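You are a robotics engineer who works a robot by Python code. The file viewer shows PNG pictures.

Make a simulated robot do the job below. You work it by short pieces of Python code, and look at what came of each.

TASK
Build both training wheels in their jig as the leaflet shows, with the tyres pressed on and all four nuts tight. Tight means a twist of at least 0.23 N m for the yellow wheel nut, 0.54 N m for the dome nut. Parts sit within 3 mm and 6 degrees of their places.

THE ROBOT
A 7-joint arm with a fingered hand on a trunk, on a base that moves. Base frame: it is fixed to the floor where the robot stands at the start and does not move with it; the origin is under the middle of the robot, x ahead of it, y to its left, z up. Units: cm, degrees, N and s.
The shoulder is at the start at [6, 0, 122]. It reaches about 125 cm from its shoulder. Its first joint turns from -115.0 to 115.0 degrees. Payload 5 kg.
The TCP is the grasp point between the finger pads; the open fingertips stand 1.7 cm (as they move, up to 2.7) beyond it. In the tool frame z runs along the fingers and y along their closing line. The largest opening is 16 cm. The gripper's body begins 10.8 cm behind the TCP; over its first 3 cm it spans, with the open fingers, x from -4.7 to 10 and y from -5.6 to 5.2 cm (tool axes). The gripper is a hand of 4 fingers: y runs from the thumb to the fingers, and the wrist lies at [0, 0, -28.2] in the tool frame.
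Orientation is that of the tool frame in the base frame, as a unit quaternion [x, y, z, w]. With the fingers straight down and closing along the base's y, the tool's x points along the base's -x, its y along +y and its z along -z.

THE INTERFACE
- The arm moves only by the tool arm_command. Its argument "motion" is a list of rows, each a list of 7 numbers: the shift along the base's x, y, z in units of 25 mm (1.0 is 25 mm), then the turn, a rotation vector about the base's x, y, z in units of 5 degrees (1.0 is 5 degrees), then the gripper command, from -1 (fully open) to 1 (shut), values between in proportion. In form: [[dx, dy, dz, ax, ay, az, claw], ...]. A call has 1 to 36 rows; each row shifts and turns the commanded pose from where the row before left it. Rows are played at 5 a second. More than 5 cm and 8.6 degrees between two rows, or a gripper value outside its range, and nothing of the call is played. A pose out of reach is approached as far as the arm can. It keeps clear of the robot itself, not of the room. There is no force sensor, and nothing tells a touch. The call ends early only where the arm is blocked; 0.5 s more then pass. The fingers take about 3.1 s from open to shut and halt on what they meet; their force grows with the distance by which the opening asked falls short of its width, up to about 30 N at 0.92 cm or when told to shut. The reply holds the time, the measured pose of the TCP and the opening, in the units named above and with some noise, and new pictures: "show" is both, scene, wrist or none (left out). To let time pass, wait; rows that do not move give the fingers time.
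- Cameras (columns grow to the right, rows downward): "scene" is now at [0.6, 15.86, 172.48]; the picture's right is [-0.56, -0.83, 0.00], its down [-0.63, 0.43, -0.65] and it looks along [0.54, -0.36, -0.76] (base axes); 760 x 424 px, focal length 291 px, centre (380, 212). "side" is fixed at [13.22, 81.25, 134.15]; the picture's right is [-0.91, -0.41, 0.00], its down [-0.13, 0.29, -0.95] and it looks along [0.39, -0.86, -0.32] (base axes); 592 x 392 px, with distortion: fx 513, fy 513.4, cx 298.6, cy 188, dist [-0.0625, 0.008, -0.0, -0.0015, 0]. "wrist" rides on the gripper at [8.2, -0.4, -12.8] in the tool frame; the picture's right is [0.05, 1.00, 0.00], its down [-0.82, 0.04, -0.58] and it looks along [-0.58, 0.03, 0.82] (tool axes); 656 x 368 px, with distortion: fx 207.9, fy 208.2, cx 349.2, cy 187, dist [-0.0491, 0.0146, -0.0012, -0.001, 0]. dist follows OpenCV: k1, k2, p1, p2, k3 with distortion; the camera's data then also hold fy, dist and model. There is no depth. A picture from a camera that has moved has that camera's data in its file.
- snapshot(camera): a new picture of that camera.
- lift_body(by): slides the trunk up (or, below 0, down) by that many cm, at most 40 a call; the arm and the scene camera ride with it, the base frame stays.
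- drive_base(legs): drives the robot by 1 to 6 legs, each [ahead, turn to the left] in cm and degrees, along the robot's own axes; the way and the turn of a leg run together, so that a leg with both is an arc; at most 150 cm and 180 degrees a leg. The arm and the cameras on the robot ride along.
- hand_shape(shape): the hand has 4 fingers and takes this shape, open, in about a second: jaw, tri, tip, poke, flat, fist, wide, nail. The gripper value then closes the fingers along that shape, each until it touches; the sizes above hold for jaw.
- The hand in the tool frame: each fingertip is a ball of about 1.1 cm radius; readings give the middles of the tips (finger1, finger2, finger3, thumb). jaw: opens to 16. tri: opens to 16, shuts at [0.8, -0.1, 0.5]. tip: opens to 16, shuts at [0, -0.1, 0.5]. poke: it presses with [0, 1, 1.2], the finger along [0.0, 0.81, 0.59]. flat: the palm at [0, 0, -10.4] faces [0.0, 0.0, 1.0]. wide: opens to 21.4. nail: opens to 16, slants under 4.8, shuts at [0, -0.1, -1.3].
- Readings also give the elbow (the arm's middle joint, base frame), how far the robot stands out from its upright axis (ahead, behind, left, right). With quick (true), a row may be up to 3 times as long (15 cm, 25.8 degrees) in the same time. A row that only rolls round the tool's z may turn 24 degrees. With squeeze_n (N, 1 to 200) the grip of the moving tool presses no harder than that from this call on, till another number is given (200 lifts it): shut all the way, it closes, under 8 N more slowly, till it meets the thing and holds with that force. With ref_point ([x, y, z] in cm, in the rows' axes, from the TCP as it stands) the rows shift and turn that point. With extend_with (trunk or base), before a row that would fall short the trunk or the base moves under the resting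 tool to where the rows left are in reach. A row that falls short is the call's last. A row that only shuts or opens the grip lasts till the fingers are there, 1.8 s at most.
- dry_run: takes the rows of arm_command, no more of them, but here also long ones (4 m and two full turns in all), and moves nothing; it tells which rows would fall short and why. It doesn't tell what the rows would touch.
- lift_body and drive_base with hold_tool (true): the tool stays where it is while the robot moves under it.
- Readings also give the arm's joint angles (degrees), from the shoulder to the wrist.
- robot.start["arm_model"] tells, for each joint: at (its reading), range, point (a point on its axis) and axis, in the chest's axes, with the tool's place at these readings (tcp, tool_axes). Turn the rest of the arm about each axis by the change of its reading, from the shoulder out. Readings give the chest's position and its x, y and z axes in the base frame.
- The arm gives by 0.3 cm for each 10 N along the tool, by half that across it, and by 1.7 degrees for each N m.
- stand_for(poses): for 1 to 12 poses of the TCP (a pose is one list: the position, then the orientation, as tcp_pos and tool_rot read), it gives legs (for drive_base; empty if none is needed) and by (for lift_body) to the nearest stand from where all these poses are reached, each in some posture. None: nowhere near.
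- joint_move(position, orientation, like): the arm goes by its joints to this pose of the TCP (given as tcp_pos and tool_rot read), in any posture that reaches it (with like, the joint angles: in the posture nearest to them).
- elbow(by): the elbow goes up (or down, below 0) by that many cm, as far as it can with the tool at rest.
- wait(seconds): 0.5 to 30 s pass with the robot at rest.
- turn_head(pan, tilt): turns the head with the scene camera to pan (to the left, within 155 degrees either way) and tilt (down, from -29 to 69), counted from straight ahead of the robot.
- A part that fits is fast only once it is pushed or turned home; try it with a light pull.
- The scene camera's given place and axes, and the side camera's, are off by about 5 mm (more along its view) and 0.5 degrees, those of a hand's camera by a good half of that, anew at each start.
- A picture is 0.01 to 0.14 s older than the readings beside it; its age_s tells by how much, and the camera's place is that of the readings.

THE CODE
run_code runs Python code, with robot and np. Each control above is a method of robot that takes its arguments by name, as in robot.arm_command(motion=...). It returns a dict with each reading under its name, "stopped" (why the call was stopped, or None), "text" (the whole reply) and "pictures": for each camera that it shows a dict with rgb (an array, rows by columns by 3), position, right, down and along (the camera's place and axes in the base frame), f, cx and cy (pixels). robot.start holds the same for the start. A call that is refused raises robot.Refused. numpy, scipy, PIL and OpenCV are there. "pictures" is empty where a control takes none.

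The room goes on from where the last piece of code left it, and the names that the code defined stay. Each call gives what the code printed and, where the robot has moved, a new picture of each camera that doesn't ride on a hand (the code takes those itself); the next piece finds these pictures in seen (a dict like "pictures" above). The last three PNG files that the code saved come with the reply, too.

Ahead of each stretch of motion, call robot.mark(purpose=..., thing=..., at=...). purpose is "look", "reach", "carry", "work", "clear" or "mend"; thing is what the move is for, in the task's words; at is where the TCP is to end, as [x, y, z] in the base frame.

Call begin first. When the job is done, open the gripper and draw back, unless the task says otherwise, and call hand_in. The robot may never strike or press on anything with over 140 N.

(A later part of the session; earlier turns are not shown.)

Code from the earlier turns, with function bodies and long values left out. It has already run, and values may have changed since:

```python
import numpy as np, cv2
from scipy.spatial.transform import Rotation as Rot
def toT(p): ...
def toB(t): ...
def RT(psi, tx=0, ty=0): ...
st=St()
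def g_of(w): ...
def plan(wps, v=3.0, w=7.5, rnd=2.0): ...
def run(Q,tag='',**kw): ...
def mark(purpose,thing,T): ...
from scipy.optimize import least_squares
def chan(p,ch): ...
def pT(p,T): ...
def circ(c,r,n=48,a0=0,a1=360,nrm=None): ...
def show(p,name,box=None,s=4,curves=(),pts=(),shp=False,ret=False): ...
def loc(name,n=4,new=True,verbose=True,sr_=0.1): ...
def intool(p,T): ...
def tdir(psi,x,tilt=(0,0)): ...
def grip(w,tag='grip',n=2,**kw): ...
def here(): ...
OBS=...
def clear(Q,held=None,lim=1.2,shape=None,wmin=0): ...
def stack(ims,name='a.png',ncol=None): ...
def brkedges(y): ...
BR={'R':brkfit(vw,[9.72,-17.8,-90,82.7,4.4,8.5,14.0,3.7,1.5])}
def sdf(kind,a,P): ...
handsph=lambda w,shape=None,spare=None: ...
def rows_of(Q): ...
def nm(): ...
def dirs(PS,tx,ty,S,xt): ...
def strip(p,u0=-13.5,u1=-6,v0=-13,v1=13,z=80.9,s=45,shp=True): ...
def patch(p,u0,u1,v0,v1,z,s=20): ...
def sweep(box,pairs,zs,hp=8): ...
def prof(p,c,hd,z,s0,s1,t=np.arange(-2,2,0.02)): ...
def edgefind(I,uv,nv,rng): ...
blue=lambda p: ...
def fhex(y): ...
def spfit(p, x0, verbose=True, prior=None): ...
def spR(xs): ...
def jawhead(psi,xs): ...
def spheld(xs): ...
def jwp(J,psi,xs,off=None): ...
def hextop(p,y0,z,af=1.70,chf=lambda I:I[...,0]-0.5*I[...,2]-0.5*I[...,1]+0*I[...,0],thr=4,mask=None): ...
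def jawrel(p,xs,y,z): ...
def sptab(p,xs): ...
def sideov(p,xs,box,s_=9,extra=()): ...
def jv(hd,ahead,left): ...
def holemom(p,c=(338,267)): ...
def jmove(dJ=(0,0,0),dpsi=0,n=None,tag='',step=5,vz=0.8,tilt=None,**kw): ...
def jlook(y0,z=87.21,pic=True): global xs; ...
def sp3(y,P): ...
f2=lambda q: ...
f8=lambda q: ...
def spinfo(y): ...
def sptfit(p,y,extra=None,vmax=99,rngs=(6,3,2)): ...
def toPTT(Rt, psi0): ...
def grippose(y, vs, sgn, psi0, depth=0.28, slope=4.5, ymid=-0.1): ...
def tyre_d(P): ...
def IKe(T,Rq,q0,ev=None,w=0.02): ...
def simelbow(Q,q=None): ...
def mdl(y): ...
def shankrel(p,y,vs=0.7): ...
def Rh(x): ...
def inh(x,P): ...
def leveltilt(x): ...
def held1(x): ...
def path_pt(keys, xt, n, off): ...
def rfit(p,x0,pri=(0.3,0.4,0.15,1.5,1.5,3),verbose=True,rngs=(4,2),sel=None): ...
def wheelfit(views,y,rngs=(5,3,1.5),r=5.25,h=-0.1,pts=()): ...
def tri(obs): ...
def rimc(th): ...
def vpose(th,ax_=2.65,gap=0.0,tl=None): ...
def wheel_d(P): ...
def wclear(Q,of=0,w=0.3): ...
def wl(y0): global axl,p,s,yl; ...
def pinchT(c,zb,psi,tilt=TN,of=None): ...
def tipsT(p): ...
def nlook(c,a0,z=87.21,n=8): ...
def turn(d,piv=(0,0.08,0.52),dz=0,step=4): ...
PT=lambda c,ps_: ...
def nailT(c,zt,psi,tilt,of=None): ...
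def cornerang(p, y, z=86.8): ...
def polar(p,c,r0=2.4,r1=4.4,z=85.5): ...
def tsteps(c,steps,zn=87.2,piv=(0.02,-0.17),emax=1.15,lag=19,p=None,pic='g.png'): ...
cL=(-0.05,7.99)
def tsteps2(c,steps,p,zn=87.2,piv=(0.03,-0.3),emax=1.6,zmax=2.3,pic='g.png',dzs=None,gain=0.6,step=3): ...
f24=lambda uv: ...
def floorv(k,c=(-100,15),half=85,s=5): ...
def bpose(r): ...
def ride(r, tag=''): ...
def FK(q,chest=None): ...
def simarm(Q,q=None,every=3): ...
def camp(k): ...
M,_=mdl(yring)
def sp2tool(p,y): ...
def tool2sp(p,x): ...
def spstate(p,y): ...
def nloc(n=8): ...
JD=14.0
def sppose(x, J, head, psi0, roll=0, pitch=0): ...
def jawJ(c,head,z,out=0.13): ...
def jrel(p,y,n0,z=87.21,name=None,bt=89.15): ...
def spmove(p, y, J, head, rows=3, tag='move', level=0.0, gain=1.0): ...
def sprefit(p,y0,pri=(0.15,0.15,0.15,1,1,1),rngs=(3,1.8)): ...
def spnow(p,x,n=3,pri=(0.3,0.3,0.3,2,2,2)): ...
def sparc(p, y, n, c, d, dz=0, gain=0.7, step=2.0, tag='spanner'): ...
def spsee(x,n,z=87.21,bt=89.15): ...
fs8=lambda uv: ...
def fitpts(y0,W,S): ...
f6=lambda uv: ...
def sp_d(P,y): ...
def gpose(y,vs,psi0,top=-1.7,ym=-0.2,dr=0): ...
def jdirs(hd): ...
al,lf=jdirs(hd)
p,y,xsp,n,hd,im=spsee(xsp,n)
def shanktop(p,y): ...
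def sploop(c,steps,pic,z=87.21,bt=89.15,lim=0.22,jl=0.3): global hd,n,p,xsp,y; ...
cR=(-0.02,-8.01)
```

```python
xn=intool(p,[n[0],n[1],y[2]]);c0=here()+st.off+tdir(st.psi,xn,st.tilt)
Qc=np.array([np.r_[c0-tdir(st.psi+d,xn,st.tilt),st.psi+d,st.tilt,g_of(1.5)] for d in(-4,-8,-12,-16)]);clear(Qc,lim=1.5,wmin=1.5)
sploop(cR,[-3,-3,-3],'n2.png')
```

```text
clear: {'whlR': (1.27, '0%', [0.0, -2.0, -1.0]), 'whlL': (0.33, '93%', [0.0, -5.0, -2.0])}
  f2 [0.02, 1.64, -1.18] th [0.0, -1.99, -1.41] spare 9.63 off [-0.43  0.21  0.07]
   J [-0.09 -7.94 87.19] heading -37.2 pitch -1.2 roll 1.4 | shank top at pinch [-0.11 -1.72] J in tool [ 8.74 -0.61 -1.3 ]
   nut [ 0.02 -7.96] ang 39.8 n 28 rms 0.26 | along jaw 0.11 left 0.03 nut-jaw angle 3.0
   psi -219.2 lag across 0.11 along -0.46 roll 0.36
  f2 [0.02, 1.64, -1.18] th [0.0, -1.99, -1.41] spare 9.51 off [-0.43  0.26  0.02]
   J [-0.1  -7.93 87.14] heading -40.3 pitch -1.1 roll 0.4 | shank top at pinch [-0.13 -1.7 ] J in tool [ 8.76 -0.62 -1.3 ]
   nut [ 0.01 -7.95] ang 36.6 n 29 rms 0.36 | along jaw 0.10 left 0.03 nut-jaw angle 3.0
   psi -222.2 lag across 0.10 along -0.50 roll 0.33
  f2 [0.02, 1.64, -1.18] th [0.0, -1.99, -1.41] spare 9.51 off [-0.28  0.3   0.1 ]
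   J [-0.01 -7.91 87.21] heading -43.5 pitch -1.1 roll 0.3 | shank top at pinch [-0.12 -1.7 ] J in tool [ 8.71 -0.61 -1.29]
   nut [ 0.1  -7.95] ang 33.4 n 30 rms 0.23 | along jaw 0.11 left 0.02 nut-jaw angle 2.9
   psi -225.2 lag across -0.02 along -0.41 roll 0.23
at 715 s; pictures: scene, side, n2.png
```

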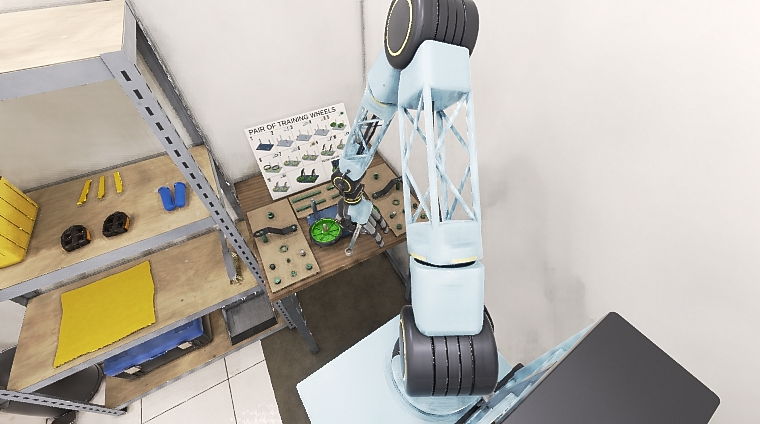

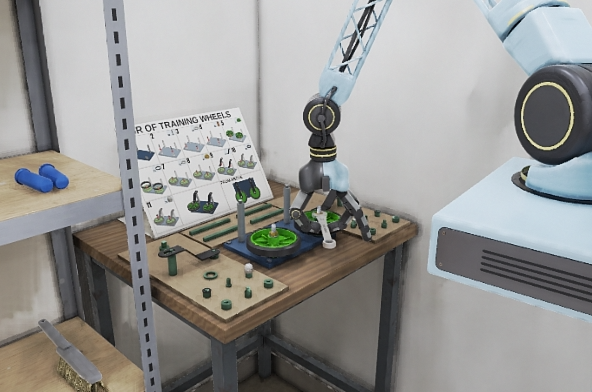

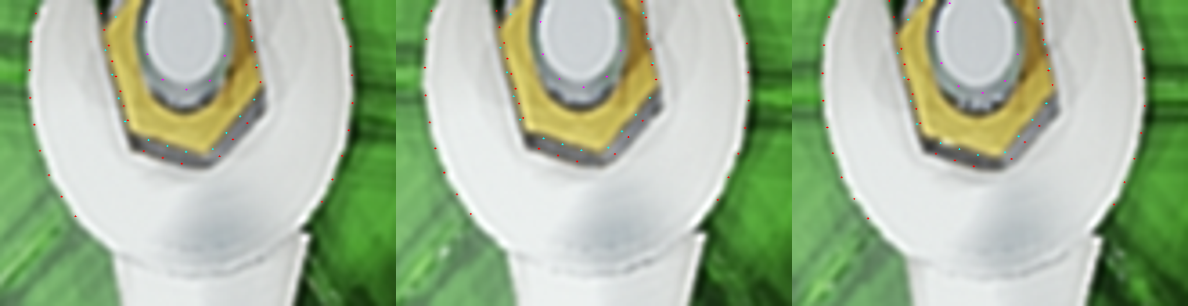

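```python
sparc(p,y,n,cR,4.0,gain=0.8);p,y,xsp,n,hd,im=spsee(xsp,n);stack([im],'n3.png')
```

```text
f2 [0.03, 1.61, -1.23] th [0.01, -2.07, -1.47] spare 9.51 off [-0.3   0.34  0.15]
   J [-0.12 -7.98 87.15] heading -39.8 pitch -1.9 roll 0.5 | shank top at pinch [-0.15 -1.69] J in tool [ 8.75 -0.58 -1.16]
   nut [-0.05 -7.97] ang 35.4 n 30 rms 0.25 | along jaw 0.06 left 0.03 nut-jaw angle 1.2
   psi -221.2 lag across -0.06 along -0.44 roll 0.32
at 715 s; pictures: scene, side, n3.png
```

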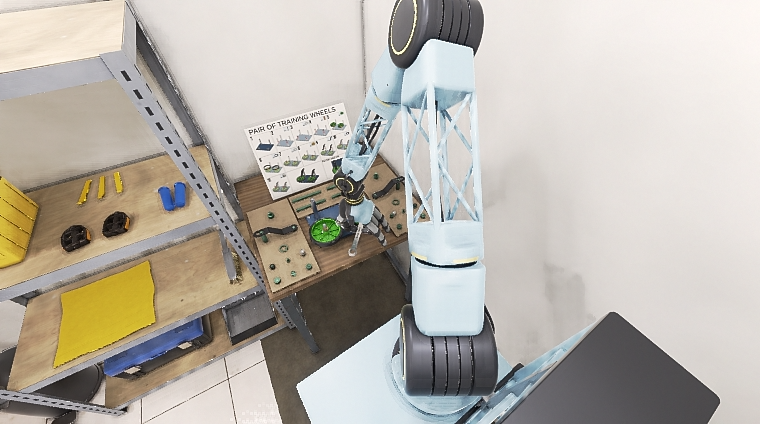

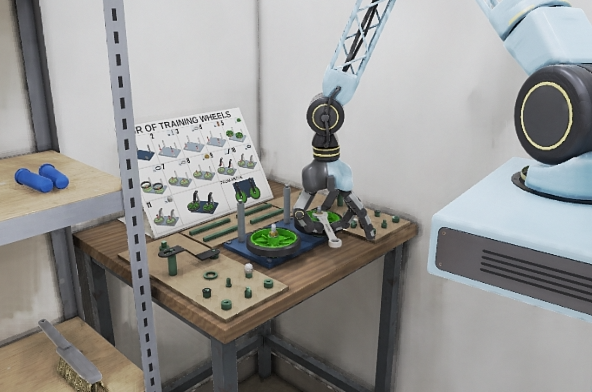

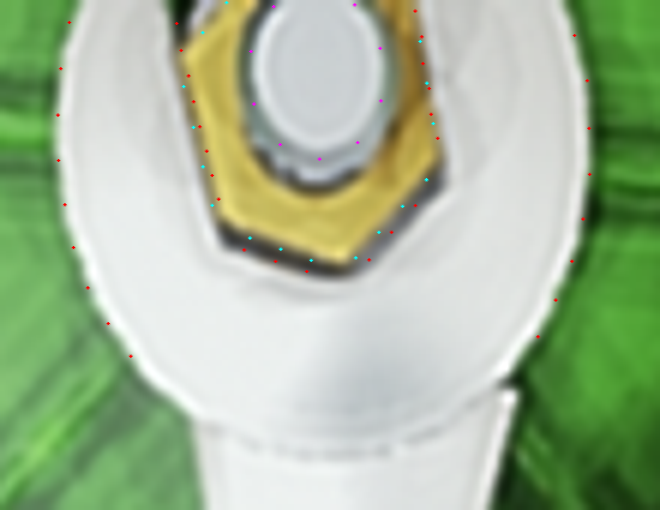

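```python
mark('clear','right yellow wheel nut',here()+[0,0,4])
al,lf=jdirs(hd)
spmove(p,y,y[:3]-0.1*al+[0,0,1.3],hd+0.4,rows=5)
p,y,xsp,n,hd,im=spsee(xsp,n);stack([im],'n4.png')
```

```text
move t 716.7 T [-7.19 -2.81 87.33] err [-0.24  0.27  0.35] rot [-0.31 -0.    0.27] w 1.34 j7 -12.2 
  f2 [0.03, 1.61, -1.23] th [0.01, -2.07, -1.47] spare 9.51 off [-0.35  0.3   0.25]
   J [-0.31 -8.02 88.51] heading -39.9 pitch -2.0 roll -1.4 | shank top at pinch [-0.16 -1.69] J in tool [ 8.75 -0.5  -1.11]
   nut [-0.02 -8.01] ang 34.4 n 22 rms 0.34 | along jaw 0.26 left 0.13 nut-jaw angle 0.3
   psi -220.8 lag across 0.00 along -0.46 roll 0.40
at 717 s; pictures: scene, side, n4.png
```

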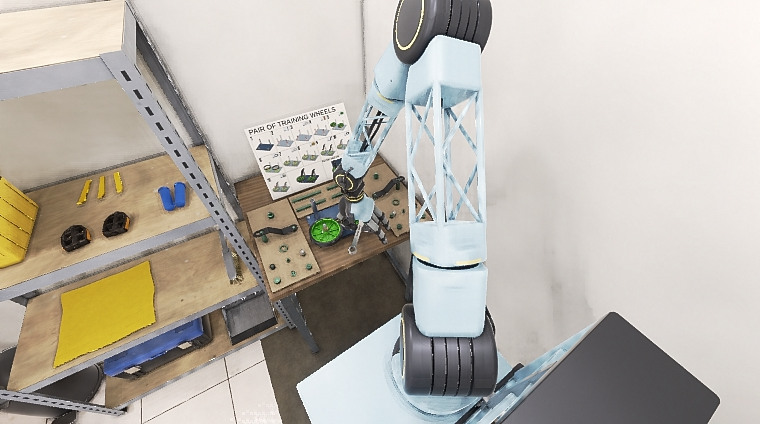

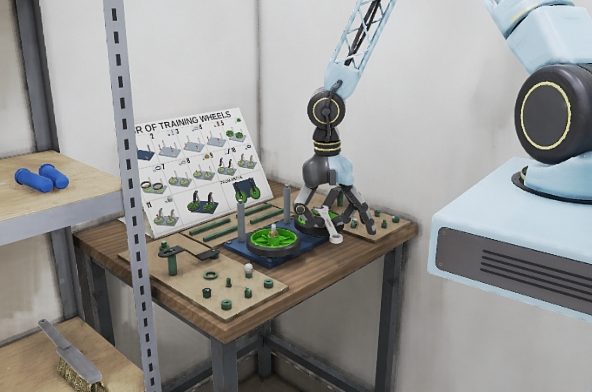

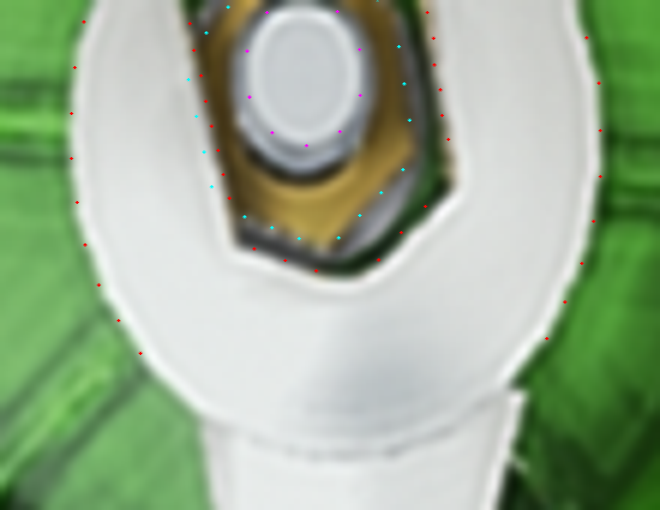

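```python
of=np.array([-0.35,0.28,0.15]);PH=-271.0
Th=np.array([-10.04,-0.5,0])-tdir(PH,(0,-0.15,0))-of*[1,1,0]
Q=plan([(here()+[-0.6,0.3,2.6],None,None,None),(Th+[-0.3,0,89.5],PH+5,None,(0,0)),(Th+[0,0,83.0],PH,None,None)],v=2.0,w=6.5,rnd=1.5);Q[:,6]=1
hs=np.array([[x_,-0.3,-1.2,0.9] for x_ in np.arange(-10,8,1.5)]+[[8.7,0.9,-0.8,0.6],[8.7,-1.9,-0.8,0.6],[10.2,0.5,-0.8,0.4]]);Qc=Q.copy();Qc[:,:3]+=of;clear(Qc,held=hs,wmin=1.6,lim=1.5);simarm(Q,every=5)
d=robot.dry_run(motion=rows_of(Q))['text'];print(d)
```

```text
clear: {'boltR': (-0.01, '4%', 'held'), 'whlR': (1.29, '97%', [0.0, -5.0, -3.0]), 'hubR': (1.08, '0%', 'held'), 'ynutR': (-0.02, '0%', 'held')}
0 [  -7.   -3.   88. -221.] q [ 36.  42.  26. 124. 131. -26. -13.] elbow [-27. -11. 157.] wrist [ -7.  -2. 116.] err 0.0
5 [  -9.   -2.   90. -247.] q [ 33.  37.  23. 127. 140. -24.   5.] elbow [-28.  -8. 159.] wrist [ -9.  -1. 118.] err 0.0
10 [ -10.   -1.   85. -269.] q [ 24.  41.  13. 128. 145. -15.  24.] elbow [-25.  -5. 157.] wrist [-10.  -1. 113.] err 0.0
12 [ -10.   -1.   83. -271.] q [ 22.  43.  10. 127. 145. -13.  26.] elbow [-23.  -4. 155.] wrist [-10.  -1. 111.] err 0.0
every row is in reach
fingertips at the last pose, as now bent (base frame): [[39.7, -18.9, 82.7], [48.2, -18.7, 84.5], [41.7, -13.2, 82.8], [51.7, -19.9, 84.5]]
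at 717 s; pictures: scene, side
```

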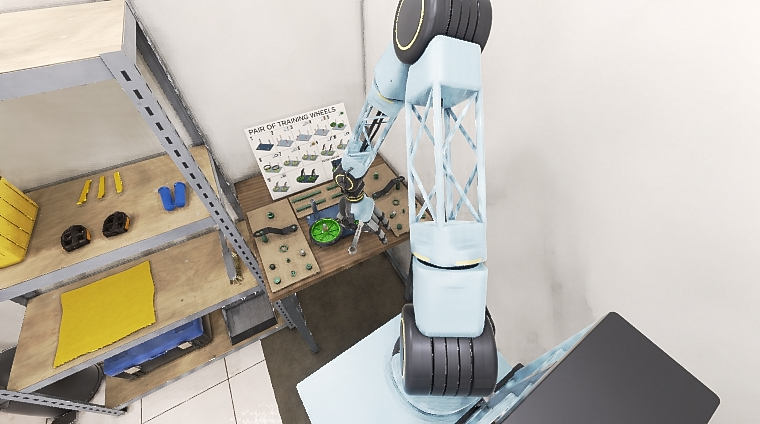

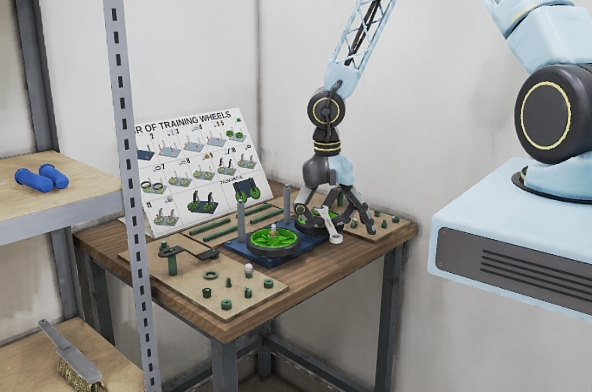

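```python
mark('carry','spanner',[-10.04,-0.5,79.9]);run(Q,'to home')
p=loc(nm(),n=8);y,xsp=spnow(p,xsp);print(st.last['joint angles'])
Qc=np.array([np.r_[here()+st.off+[0,0,-dz],st.psi,0,0,g_of(2.8)] for dz in(1,2,3.3)]);clear(Qc,lim=1.5)
```

```text
to home t 719.8 T [-10.36  -0.4   83.08] err [-0.52  0.38  0.08] rot [0.09 0.51 0.55] w 1.24 j7 30.1 
 loc w326 n 80 med 0.12 dv [ 0.01 -0.02 -0.    0.01 -0.01 -0.01] sd [0.05 0.05 0.03] tool [-10.36  -0.41  83.09] off [-0.52  0.37  0.09] roff [0.17 0.6  0.52]
  f2 [0.06, 1.63, -1.25] th [-0.02, -2.06, -1.4] spare 9.51 off [-0.52  0.37  0.09]
   J [-9.92 -9.15 83.97] heading -89.7 pitch -4.5 roll 2.5 | shank top at pinch [-0.14 -1.64] J in tool [ 8.74 -0.51 -0.91]
[23.8, 43.1, 12.8, 127.5, 140.6, -13.7, 30.1]
  clear: {'whlR': (0.36, '91%', [0.0, -7.0, -6.0]), 'table': (-0.19, '91%', [0.0, 2.0, -1.0]), 'jig': (1.13, '91%', [0.0, -6.0, -3.0]), 'whlL': (1.33, '91%', [0.0, -7.0, -6.0])}
at 720 s; pictures: scene, side
```

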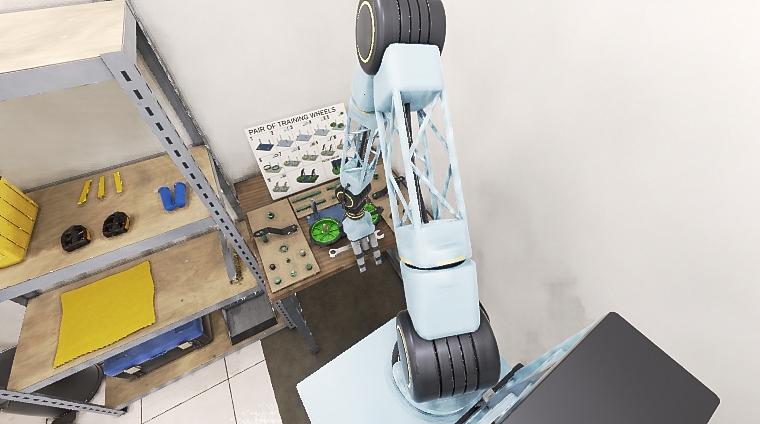

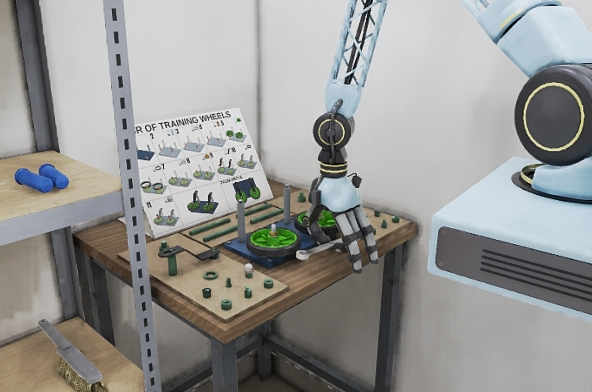

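```python
T0=here();T=T0+[0.1,0.35,-3.15]
run(np.array([np.r_[T0+(T-T0)*[min(1,2*a),min(1,2*a),a],PH,0,0,1.0] for a in(0.15,0.45,0.72,0.9,1)]),'set')
p=loc(nm(),n=6,verbose=False);y,xsp=spnow(p,xsp)
mark('clear','spanner',T+[0,0,8]);grip(2.7,n=3)
p=loc(nm(),n=6,verbose=False);y,_=spnow(p,sp2tool(p,np.r_[y[0],y[1],80.8,0,0,0.5]));yhome=y.copy();show(p,'n5.png',(200,0,480,320),s=3,shp=True,curves=[sp3(y,M)])
```

```text
set t 721.2 T [-10.16  -0.1   79.94] err [-0.42  0.33  0.09] rot [0.15 0.6  0.55] w 1.24 j7 32.2 
  f2 [0.06, 1.63, -1.25] th [-0.02, -2.06, -1.4] spare 9.51 off [-0.34  0.27  0.09]
   J [-9.64 -8.91 80.92] heading -89.7 pitch -3.8 roll 1.8 | shank top at pinch [-0.14 -1.65] J in tool [ 8.75 -0.5  -1.01]
grip t 723.0 T [-10.04  -0.16  80.11] err [-0.3   0.26  0.26] rot [0.09 0.51 0.55] w 2.69 j7 32.2 
  tips [-0.06, 2.39, -1.06] [-0.01, -2.67, -1.39]
  f2 [-0.06, 2.39, -1.06] th [-0.01, -2.67, -1.39] spare 12.37 off [-0.37  0.29  0.19]
   J [-9.63 -8.86 80.69] heading -89.7 pitch -0.2 roll 0.4 | shank top at pinch [-0.18 -0.76] J in tool [ 8.72 -0.55 -0.67]
at 723 s; pictures: scene, side, n5.png
```

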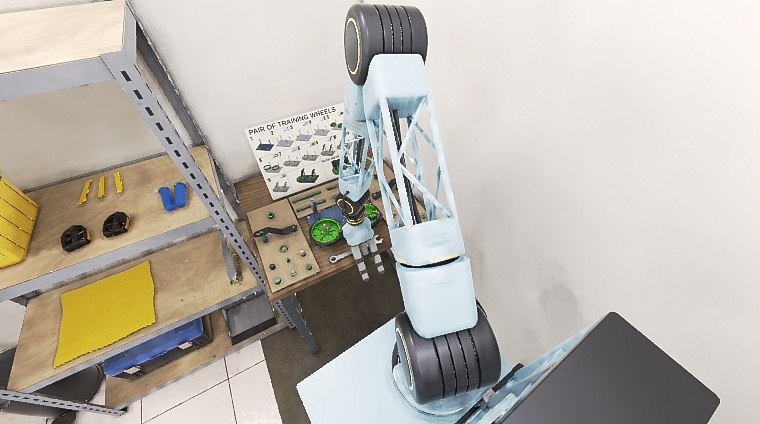

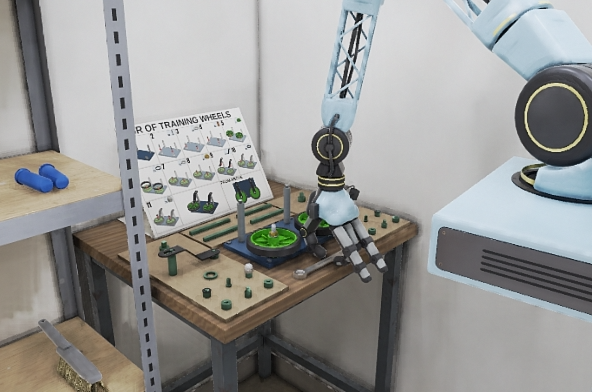

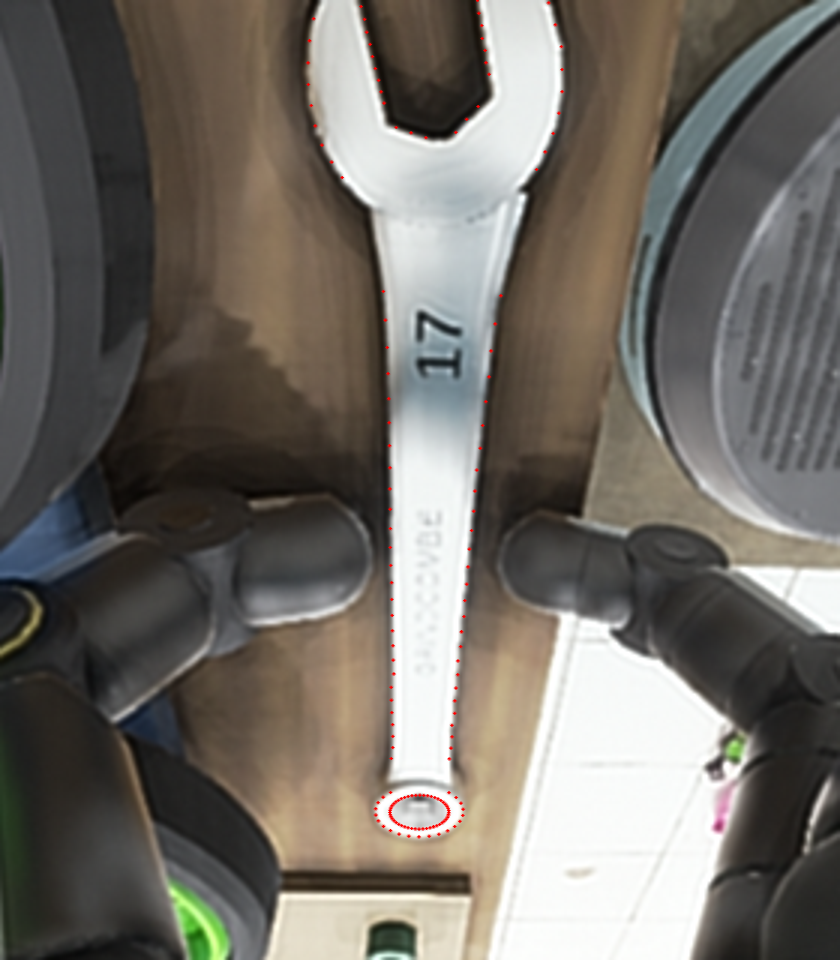

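```python
OBS['spanner']=('box',[-11.7,-7.7,-10.6,11.2,70,81.2])
of=np.array([-0.35,0.28,0.17]);SG=6.2
def brkpt(b,s,dz=-0.21):
    a=np.radians(b[2]);return np.array([b[0]+s*np.cos(a),b[1]+s*np.sin(a),b[3]+b[7]*np.clip((s-b[4])/(b[5]-b[4]),0,1)+dz])
gp=brkpt(BR['L'],SG);PB=-270.0;Tg=gp-tdir(PB,(0,-0.15,-1.35));print(gp,Tg)
Q=plan([(here()+[0,0,9.5],None,2.9,None),([-3,17,92],None,None,None),(Tg-of+[-1,-0.5,6.5],PB,4.3,None),(Tg-of+[0,0,3.2],None,None,None)],v=3.2,w=7,rnd=3)
Q2=np.array([np.r_[Tg-of+[0,0,dz],PB,0,0,g_of(4.3)] for dz in(2,1,0)])
Qc=np.vstack([Q,Q2]);Qc[:,:3]+=of;clear(Qc,lim=1.3)
Q3=np.array([np.r_[Tg-of+[0,0,5],PB,0,0,1],np.r_[8,18,95,-300,0,0,1],np.r_[6.5,10,94,-345,0,0,1],np.r_[6.5,7.7,91,-360,0,0,1],np.r_[6.5,7.7,87.6,-360,0,0,1]])
simarm(np.vstack([Q,Q2,Q3]),every=3);print(robot.dry_run(motion=rows_of(np.vstack([Q,Q2,Q3])))['text'])
S=handsph(3,spare=True);P=toT(toB(Tg)+RT(PB).apply(S[:,:3]));print({k:round((sdf(kd,a,P)-S[:,3]).min(),2) for k,(kd,a) in OBS.items() if (sdf(kd,a,P)-S[:,3]).min()<1.3})
```

```text
[ 9.77 23.95 83.93] [ 9.62 23.95 82.58]
  clear: {'jig': (0.65, '0%', [0.0, -5.0, -2.0]), 'whlL': (1.16, '1%', [0.0, -7.0, -6.0]), 'whlR': (0.13, '0%', [0.0, -7.0, -6.0]), 'table': (-0.13, '0%', [0.0, 2.0, -1.0]), 'spanner': (-0.66, '0%', [0.0, -3.0, -1.0]), 'brkL': (0.48, '98%', [0.0, -3.0, -1.0]), 'pegDL': (0.49, '96%', [3.0, 12.0, -1.0]), 'pegBL': (1.17, '98%', [-3.0, 12.0, -1.0])}
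0 [ -10.   -0.   81. -271.] q [ 22.  45.  10. 127. 139. -11.  32.] elbow [-22.  -4. 154.] wrist [-10.  -0. 109.] err 0.0
3 [  -9.    1.   89. -271.] q [ 28.  37.  19. 128. 145. -20.  28.] elbow [-28.  -6. 159.] wrist [ -9.   1. 117.] err 0.0
6 [  -6.    9.   91. -271.] q [ 20.  37.  22. 124. 148. -25.  34.] elbow [-26.  -1. 159.] wrist [ -6.   9. 119.] err 0.0
9 [  -2.   17.   92. -271.] q [ 13.  39.  23. 116. 150. -30.  38.] elbow [-24.   3. 158.] wrist [ -2.  17. 120.] err 0.0
12 [   6.   22.   90. -270.] q [  9.  47.  24. 102. 150. -36.  38.] elbow [-19.   5. 153.] wrist [  6.  22. 118.] err 0.0
15 [  10.   24.   86. -270.] q [  7.  54.  23.  95. 150. -38.  37.] elbow [-16.   6. 148.] wrist [ 10.  24. 114.] err 0.0
18 [  10.   24.   82. -270.] q [  6.  57.  21.  94. 149. -36.  38.] elbow [-15.   7. 146.] wrist [ 10.  24. 111.] err 0.0
21 [   6.   10.   94. -345.] q [  7.  40.   7. 105. 172. -36.  85.] elbow [-23.   5. 157.] wrist [  6.  10. 122.] err 0.0
23 [   6.    8.   88. -360.] q [  6.  46.   3. 105. 176. -30.  95.] elbow [-20.   6. 154.] wrist [  6.   8. 116.] err 0.0
every row is in reach
fingertips at the last pose, as now bent (base frame): [[68.9, -3.7, 89.2], [68.6, -14.1, 88.9], [74.6, -5.4, 89.3], [67.0, -18.9, 89.1]]
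{'boardL': np.float64(0.08), 'pegDL': np.float64(0.49), 'pegBL': np.float64(1.17), 'brkL': np.float64(-0.17), 'table': np.float64(0.93)}
at 723 s; pictures: scene, side
```

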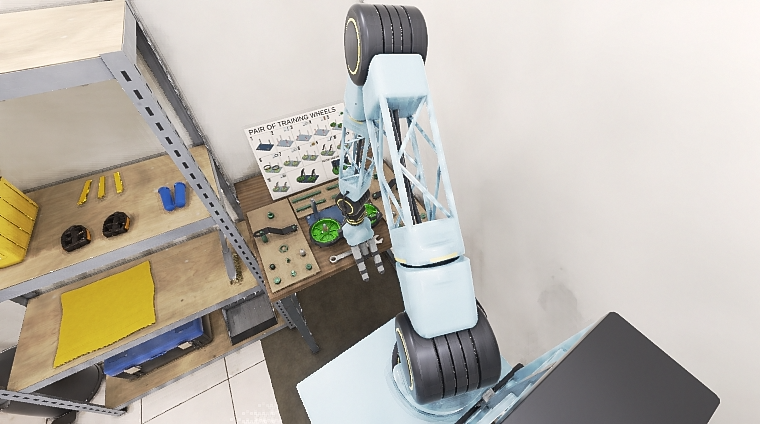

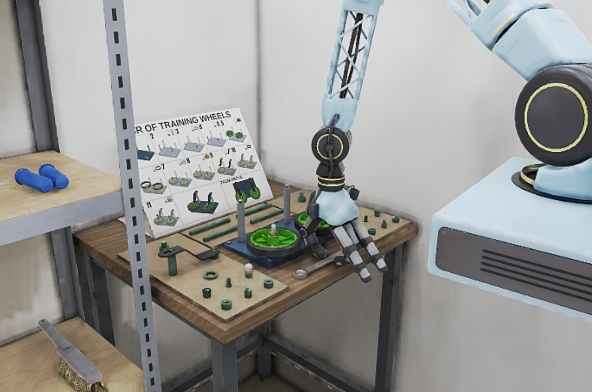

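```python
Q=plan([(here()+[-0.4,0.2,9.5],None,2.7,None),([-3,17,92],None,None,None),(Tg-of+[-1,-0.5,6.5],PB,4.3,None),(Tg-of+[0,0,3.6],None,None,None)],v=3.2,w=7,rnd=3)
mark('reach','left bracket',Tg);run(Q,'to bracket')
p=loc(nm(),n=8);print(st.last['fingertips'],st.last['joint angles'])
def brkfit2(views,y,free=(0,1,2,3),th=0.3):
    y=np.array(y,float);free=list(free)
    for rng in(4,2.5,1.5):
        Dd=[]
        for q in views:
            P3,N3,K=brkedges(y);C=toT(q['position']);facing=(((C-P3)*N3).sum(1)>0)&(K==0);dz=np.outer(facing,[0,0,-th])
            a=pT(q,P3+dz);b=pT(q,P3+dz+.02*N3);nn=(b-a)/np.linalg.norm(b-a,axis=1,keepdims=True)
            d,ok=edgefind(-np.ascontiguousarray(chan(q,'L'))*2,a,nn,rng);ok&=K==0;Dd.append((q,dz,a+d[:,None]*nn,nn,ok))
        def full(z): w=y.copy();w[free]=z;return w
        so=least_squares(lambda z:np.concatenate([((pT(q,brkedges(full(z))[0]+dz)-m)*nn).sum(1)[ok] for q,dz,m,nn,ok in Dd]),y[free],loss='cauchy',f_scale=.4);y=full(so.x)
    print(y.round(2),(abs(so.fun)<.6).sum(),len(so.fun));return y
b=brkfit2([p],BR['L'],free=(0,1,2,8));show(p,'n6.png',(220,0,460,300),s=4,shp=True,curves=[brkedges(b)[0],circ([b[0],b[1],b[3]],0.55,16)[0]])
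```

```text
to bracket t 726.7 T [ 9.42 24.1  86.16] err [-0.55  0.44  0.15] rot [ 0.13  0.19 -0.03] w 4.0 j7 42.4 
 loc w329 n 109 med 0.18 dv [-0.07  0.07  0.06  0.07  0.05 -0.03] sd [0.03 0.02 0.01] tool [ 9.47 24.12 86.18] off [-0.5   0.46  0.16] roff [0.18 0.38 0.02]
[[3.05, 12.37, -1.45], [-0.02, 3.16, -1.16], [-3.0, 12.48, -1.5], [0.0, -3.45, -1.39]] [10.3, 54.8, 28.7, 95.1, 143.0, -40.1, 42.4]
[ 9.67 17.74 89.52 82.46  4.43  8.66 14.21  4.02  1.51] 41 48
at 727 s; pictures: scene, side, n6.png
```

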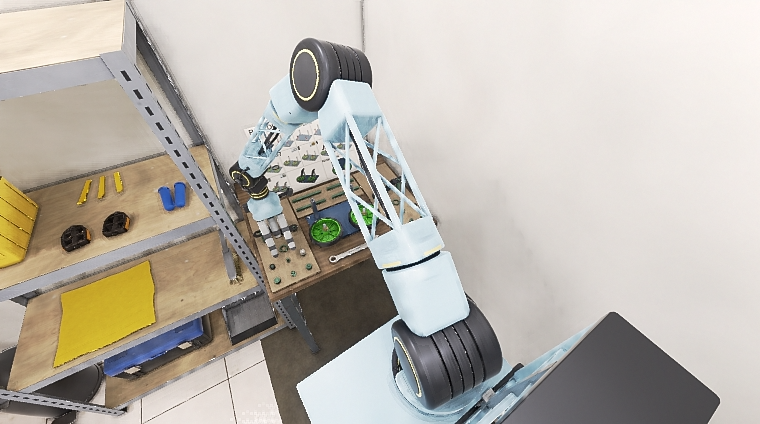

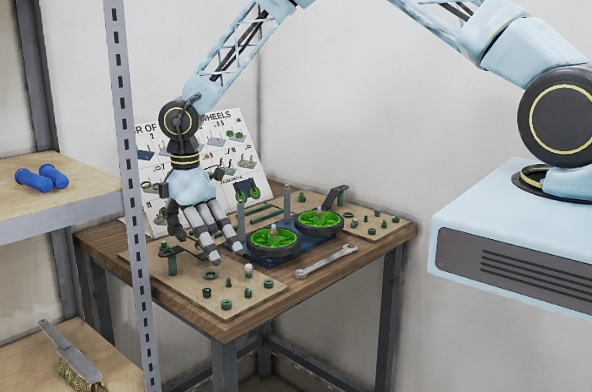

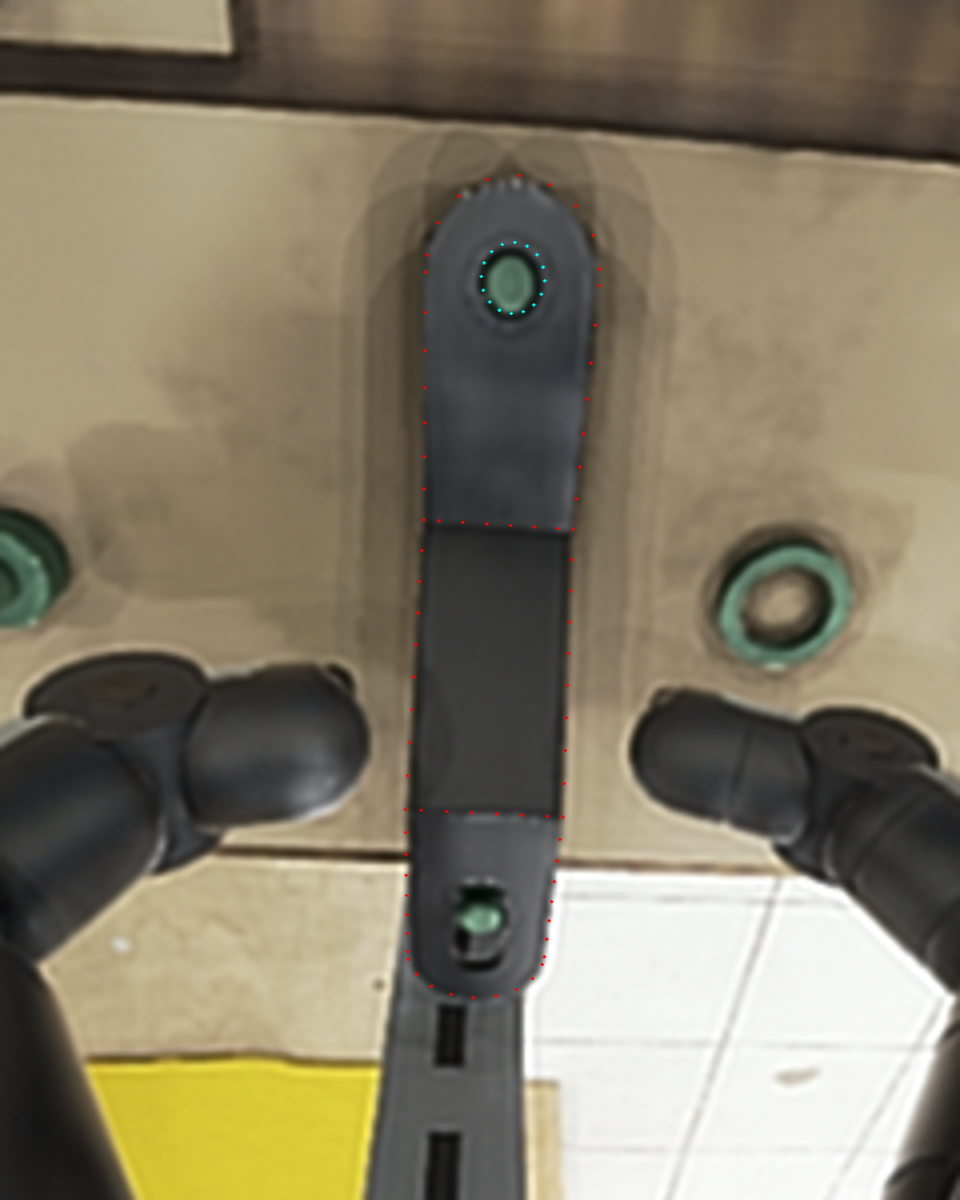

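```python
bL=b.copy();bL[0]+=0.03;bL[1]+=0.04;TB=(-3,0);gp=brkpt(bL,SG);PB=-270.4;Tg=gp-tdir(PB,(0,-0.15,-1.27),TB);T=Tg-st.off;T0=here();ps0=st.psi
run(np.array([np.r_[T0+(T-T0)*[min(1,2.5*a),min(1,2.5*a),a],ps0+(PB-ps0)*a,np.array(TB)*min(1,2*a),g_of(4.3-0.4*a)] for a in(0.15,0.42,0.7,0.9,1)]),'down')
p=loc(nm(),n=8);print(tipsT(p),gp,intool(p,gp));show(p,'n7.png',(220,0,460,340),s=3,shp=True,curves=[brkedges(bL)[0],circ([bL[0],bL[1],bL[3]],0.55,16)[0]])
```

```text
down t 727.9 T [ 9.65 23.87 82.74] err [-0.38  0.35  0.23] rot [0.12 0.3  0.52] w 4.0 j7 41.4 
 loc w330 n 92 med 0.16 dv [ 0.09  0.05 -0.15  0.08  0.   -0.01] sd [0.04 0.02 0.01] tool [ 9.6  23.84 82.71] off [-0.43  0.31  0.2 ] roff [0.25 0.37 0.41]
[[-2.66 20.78 84.87]
 [ 6.56 23.78 84.07]
 [-2.77 26.83 84.95]
 [12.98 23.85 83.84]] [ 9.75 23.98 83.93] [-0.14 -0.07 -1.23]
at 728 s; pictures: scene, side, n7.png
```

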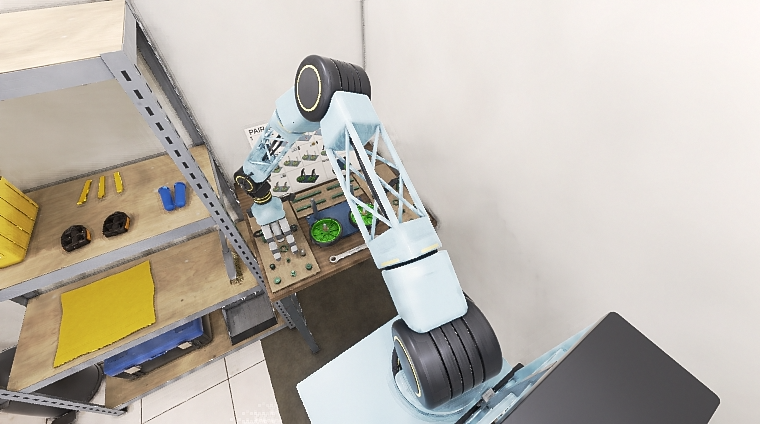

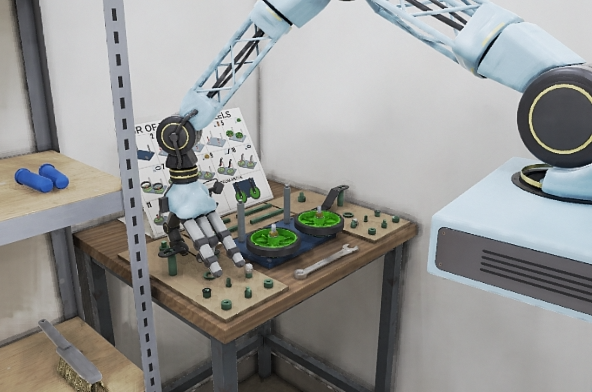

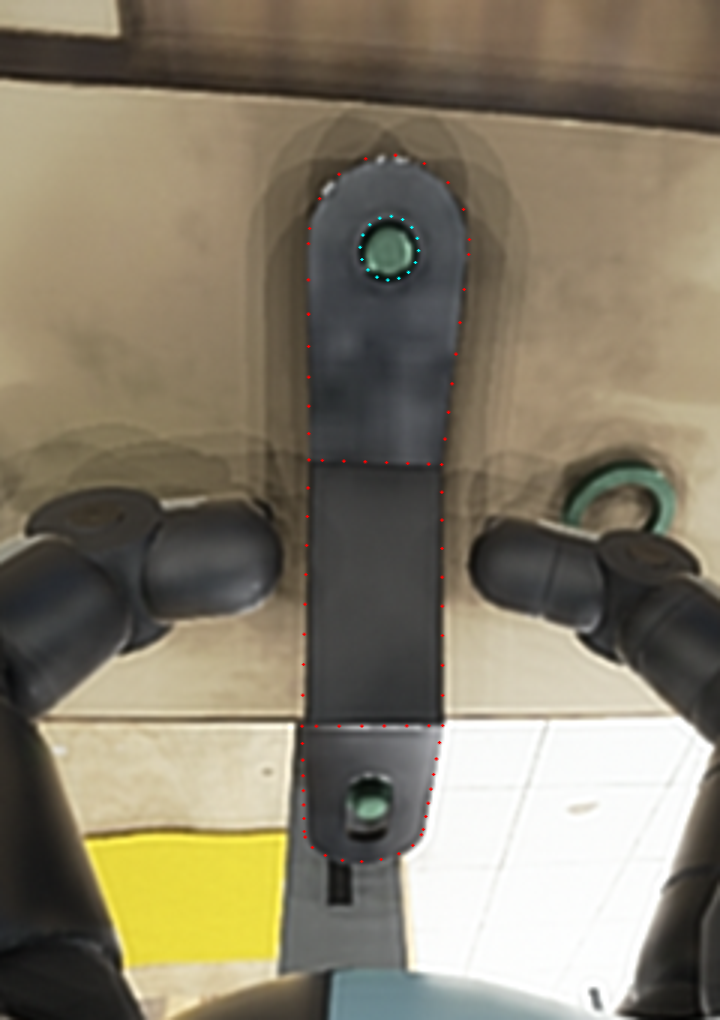

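```python
T0=here()+[0.03,0.19,-0.05]
run(np.array([np.r_[T0,st.psi,st.tilt,g_of(3.5)]]),'centre')
grip(0,n=4,squeeze_n=8);pg=st.last
run(np.array([np.r_[T0+[0,0,dz],st.psi,st.tilt,1.0] for dz in(0.3,0.8,1.4,2.0,2.4)]),'lift')
p=loc(nm(),n=8);print(st.last['fingertips'])
# bracket model in its own frame: origin at the hole's top, x toward the slot
BM=np.array([0,0,0,0,4.46,8.64,14.17,4.04,1.5]);BP,BN,BK=brkedges(BM);HR=0.535
an=np.linspace(0,2*np.pi,20,endpoint=False);HP=np.c_[HR*np.cos(an),HR*np.sin(an),0*an]
def bk3(y,P): return y[:3]+Rot.from_rotvec(y[3:],degrees=True).apply(P)
def bkfit(p,y0,rngs=(5,3,1.8),pri=(0.4,0.4,0.4,3,3,3)):
    y=np.array(y0,float);tp=np.array(p['read']['fingertips']);I=np.ascontiguousarray(np.asarray(p['rgb'],np.float32).max(2));Lg=np.ascontiguousarray(np.log(I+20).astype(np.float32))
    for rng in rngs:
        R=Rot.from_rotvec(y[3:],degrees=True);C=R.inv().apply(toT(p['position'])-y[:3]);fc=(((C-BP)*BN).sum(1)>0)&(BK==0);Pm=BP+np.outer(fc,[0,0,-0.3])
        P=bk3(y,Pm);uv=pT(p,P);tn=pT(p,P+0.03*R.apply(np.cross([0,0,1],BN)))-uv;nv=np.c_[tn[:,1],-tn[:,0]];nv/=np.linalg.norm(nv,axis=1)[:,None];nv*=np.sign(((pT(p,P+0.03*R.apply(BN))-uv)*nv).sum(1))[:,None]
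        d,ok=edgefind(-Lg*130,uv,nv,rng);d2,ok2=edgefind(Lg*200,uv,nv,rng);d3,ok3=edgefind(-Lg*200,uv,nv,rng)
        lo=(BK==1)&(BP[:,0]<6);hi=(BK==1)&(BP[:,0]>6);d=np.where(lo,d2,np.where(hi,d3,d));ok=np.where(lo,ok2,np.where(hi,ok3,ok))
        X=intool(p,P)
        for t in tp: ok&=~((abs(X[:,0]-t[0])<1.5)&(abs(X[:,1]-t[1])<1.5))
        E=uv+nv*d[:,None]
        def f(y):
            r=((pT(p,bk3(y,Pm))-E)*nv).sum(1)[ok]/0.4
            return np.r_[np.sign(r)*np.sqrt(np.log1p(r*r)),(y-y0)/np.array(pri)]
        y=least_squares(f,y).x
    R=Rot.from_rotvec(y[3:],degrees=True);a=R.apply([1,0,0]);g=intool(p,bk3(y,[[SG,0,1.47]])[0])
    print('   hole',y[:3].round(2),'heading %.1f pitch %.1f roll %.1f'%(np.degrees(np.arctan2(a[1],a[0])),np.degrees(np.arcsin(a[2])),np.degrees(np.arcsin(R.apply([0,1,0])[2]))),'slot',bk3(y,[[11.19,0,4.04]])[0].round(2),'grip in tool',g.round(2),'n',ok.sum())
    return y
yb=bkfit(p,np.r_[bL[0],bL[1],bL[3]+2.4,0,0,bL[2]],rngs=(7,4,3,1.8));xb=sp2tool(p,yb)
show(p,'n8.png',(220,0,460,340),s=3,shp=True,curves=[bk3(yb,BP),bk3(yb,HP)])
```

```text
centre t 728.6 T [ 9.79 24.11 82.73] err [-0.28  0.39  0.27] rot [0.12 0.3  0.52] w 3.72 j7 41.5 
grip t 730.3 T [ 9.75 24.11 82.7 ] err [-0.31  0.39  0.24] rot [0.22 0.23 0.52] w 2.53 j7 41.5 
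  tips [0.02, 2.22, -1.26] [0.01, -2.63, -1.46]
lift t 731.7 T [ 9.6  23.92 85.04] err [-0.47  0.2   0.18] rot [0.19 0.39 0.52] w 2.52 j7 41.1 
 loc w331 n 102 med 0.18 dv [ 0.04 -0.02  0.06  0.07 -0.05 -0.01] sd [0.04 0.02 0.01] tool [ 9.66 23.96 84.93] off [-0.4   0.24  0.07] roff [0.19 0.23 0.42]
[[3.03, 9.93, 0.31], [0.02, 2.22, -1.26], [-3.03, 10.26, 0.25], [0.01, -2.63, -1.46]]
   hole [ 9.86 17.76 84.45] heading 89.7 pitch 1.6 roll -0.4 slot [ 9.89 28.84 88.79] grip in tool [ 0.04 -0.15 -1.16] n 54
at 732 s; pictures: scene, side, n8.png
```

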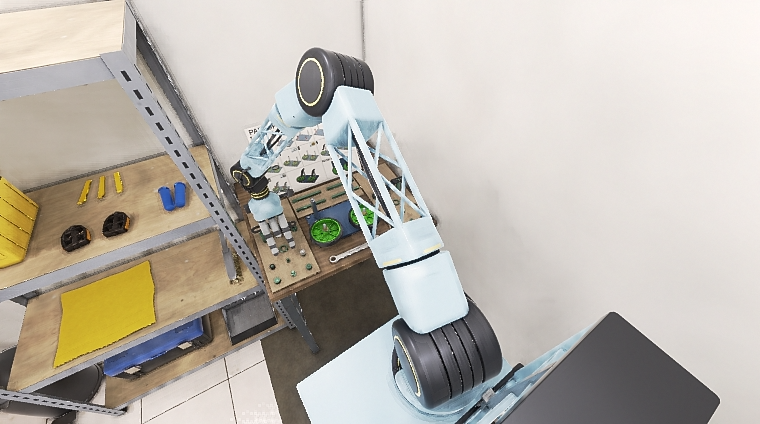

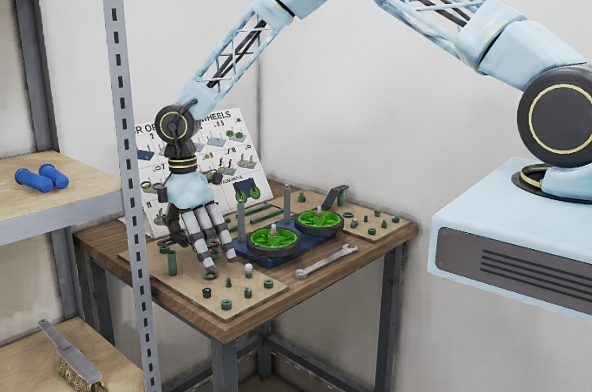

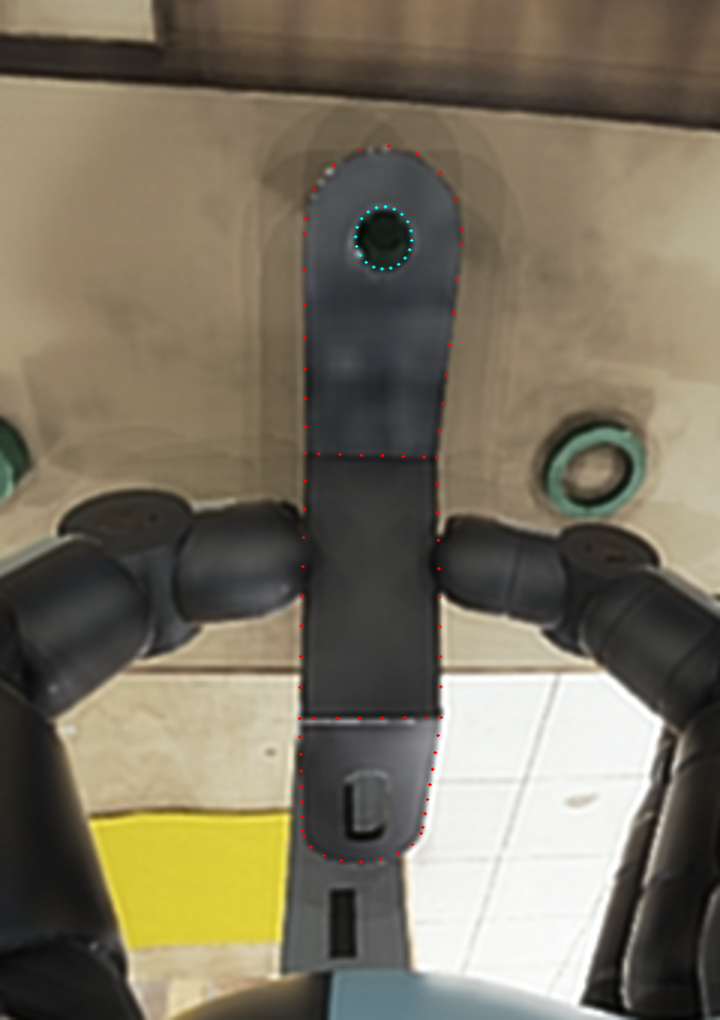

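```python
def bkpose(x,H,head,psi0,pitch=0,roll=0):
    Rs=Rot.from_rotvec([0,0,head],degrees=True)*Rot.from_rotvec([roll,-pitch,0],degrees=True)
    Rt=Rs*Rot.from_rotvec(x[3:],degrees=True).inv();q=toPTT(Rt.as_matrix(),psi0)
    return np.array(H)-Rt.apply(x[:3]),q[0],(q[1],q[2])
def bkheld(x): return np.c_[x[:3]+Rot.from_rotvec(x[3:],degrees=True).apply(BP[BK==0]-[0,0,0.15]),np.full((BK==0).sum(),0.2)]
for k in('brkL',): OBS.pop(k,None)
of=np.array([-0.4,0.25,0.1]);T,ps,tl=bkpose(xb,[cL[0],cL[1],90.3],0,-360,pitch=0.8);print(T,ps,tl)
Q=plan([(here()+[-0.5,-0.5,5],st.psi-5,None,None),(T-of+[0,4,4.0],ps+20,None,tl),(T-of+[0,0,2.5],ps,None,None),(T-of,None,None,None)],v=2.4,w=6,rnd=2.5);Q[:,6]=1
Qc=Q.copy();Qc[:,:3]+=of;clear(Qc,held=bkheld(xb),wmin=2.9,lim=1.5);S_=handsph(2.9,spare=True);print(len(Q))
d=robot.dry_run(motion=rows_of(Q))['text'];print(d)
if 'every row' in d:
    mark('carry','left bracket',T+[0,0,-2.8]);run(Q,'carry')
    p=loc(nm(),n=8);yb=bkfit(p,tool2sp(p,xb));xb=sp2tool(p,yb);print(st.last['joint angles'],toT(np.array(st.last['elbow'])))
    stack([show(p,'',(290,30,410,150),s=7,shp=True,ret=True,curves=[bk3(yb,BP),bk3(yb,HP),circ([cL[0],cL[1],89.15],0.4,12)[0]]),show(p,'',(290,200,400,300),s=8,shp=True,ret=True,curves=[bk3(yb,BP),circ([11.19,8,92.6],0.4,12)[0]])],'n9.png')
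```

```text
[ 6.15  8.22 90.71] -359.6868273691266 (np.float64(-3.6744645385808825), np.float64(0.5790467128786896))
  clear: {'brkPinL': (1.24, '0%', 'held'), 'boltL': (1.24, '98%', 'held')}
19
every row is in reach
fingertips at the last pose, as now bent (base frame): [[68.2, -5.8, 91.2], [68.7, -14.1, 92.2], [74.0, -7.3, 91.3], [67.2, -18.7, 92.1]]
carry t 736.0 T [ 6.14  8.26 90.95] err [-0.41  0.29  0.34] rot [ 0.33 -0.18  0.35] w 2.52 j7 119.4 
 loc w332 n 157 med 0.12 dv [-0.14  0.04  0.04  0.02 -0.01  0.08] sd [0.03 0.02 0.01] tool [ 6.19  8.18 91.01] off [-0.36  0.21  0.4 ] roff [ 0.37 -0.17  0.37]
   hole [ 0.05  7.9  90.47] heading 0.4 pitch 1.7 roll -0.1 slot [11.12  7.98 94.84] grip in tool [-0.01 -0.15 -1.13] n 42
[31.4, 48.7, 35.8, 105.2, 143.0, -38.7, 119.4] [-21.76  -9.57 152.27]
at 736 s; pictures: scene, side, n9.png
```

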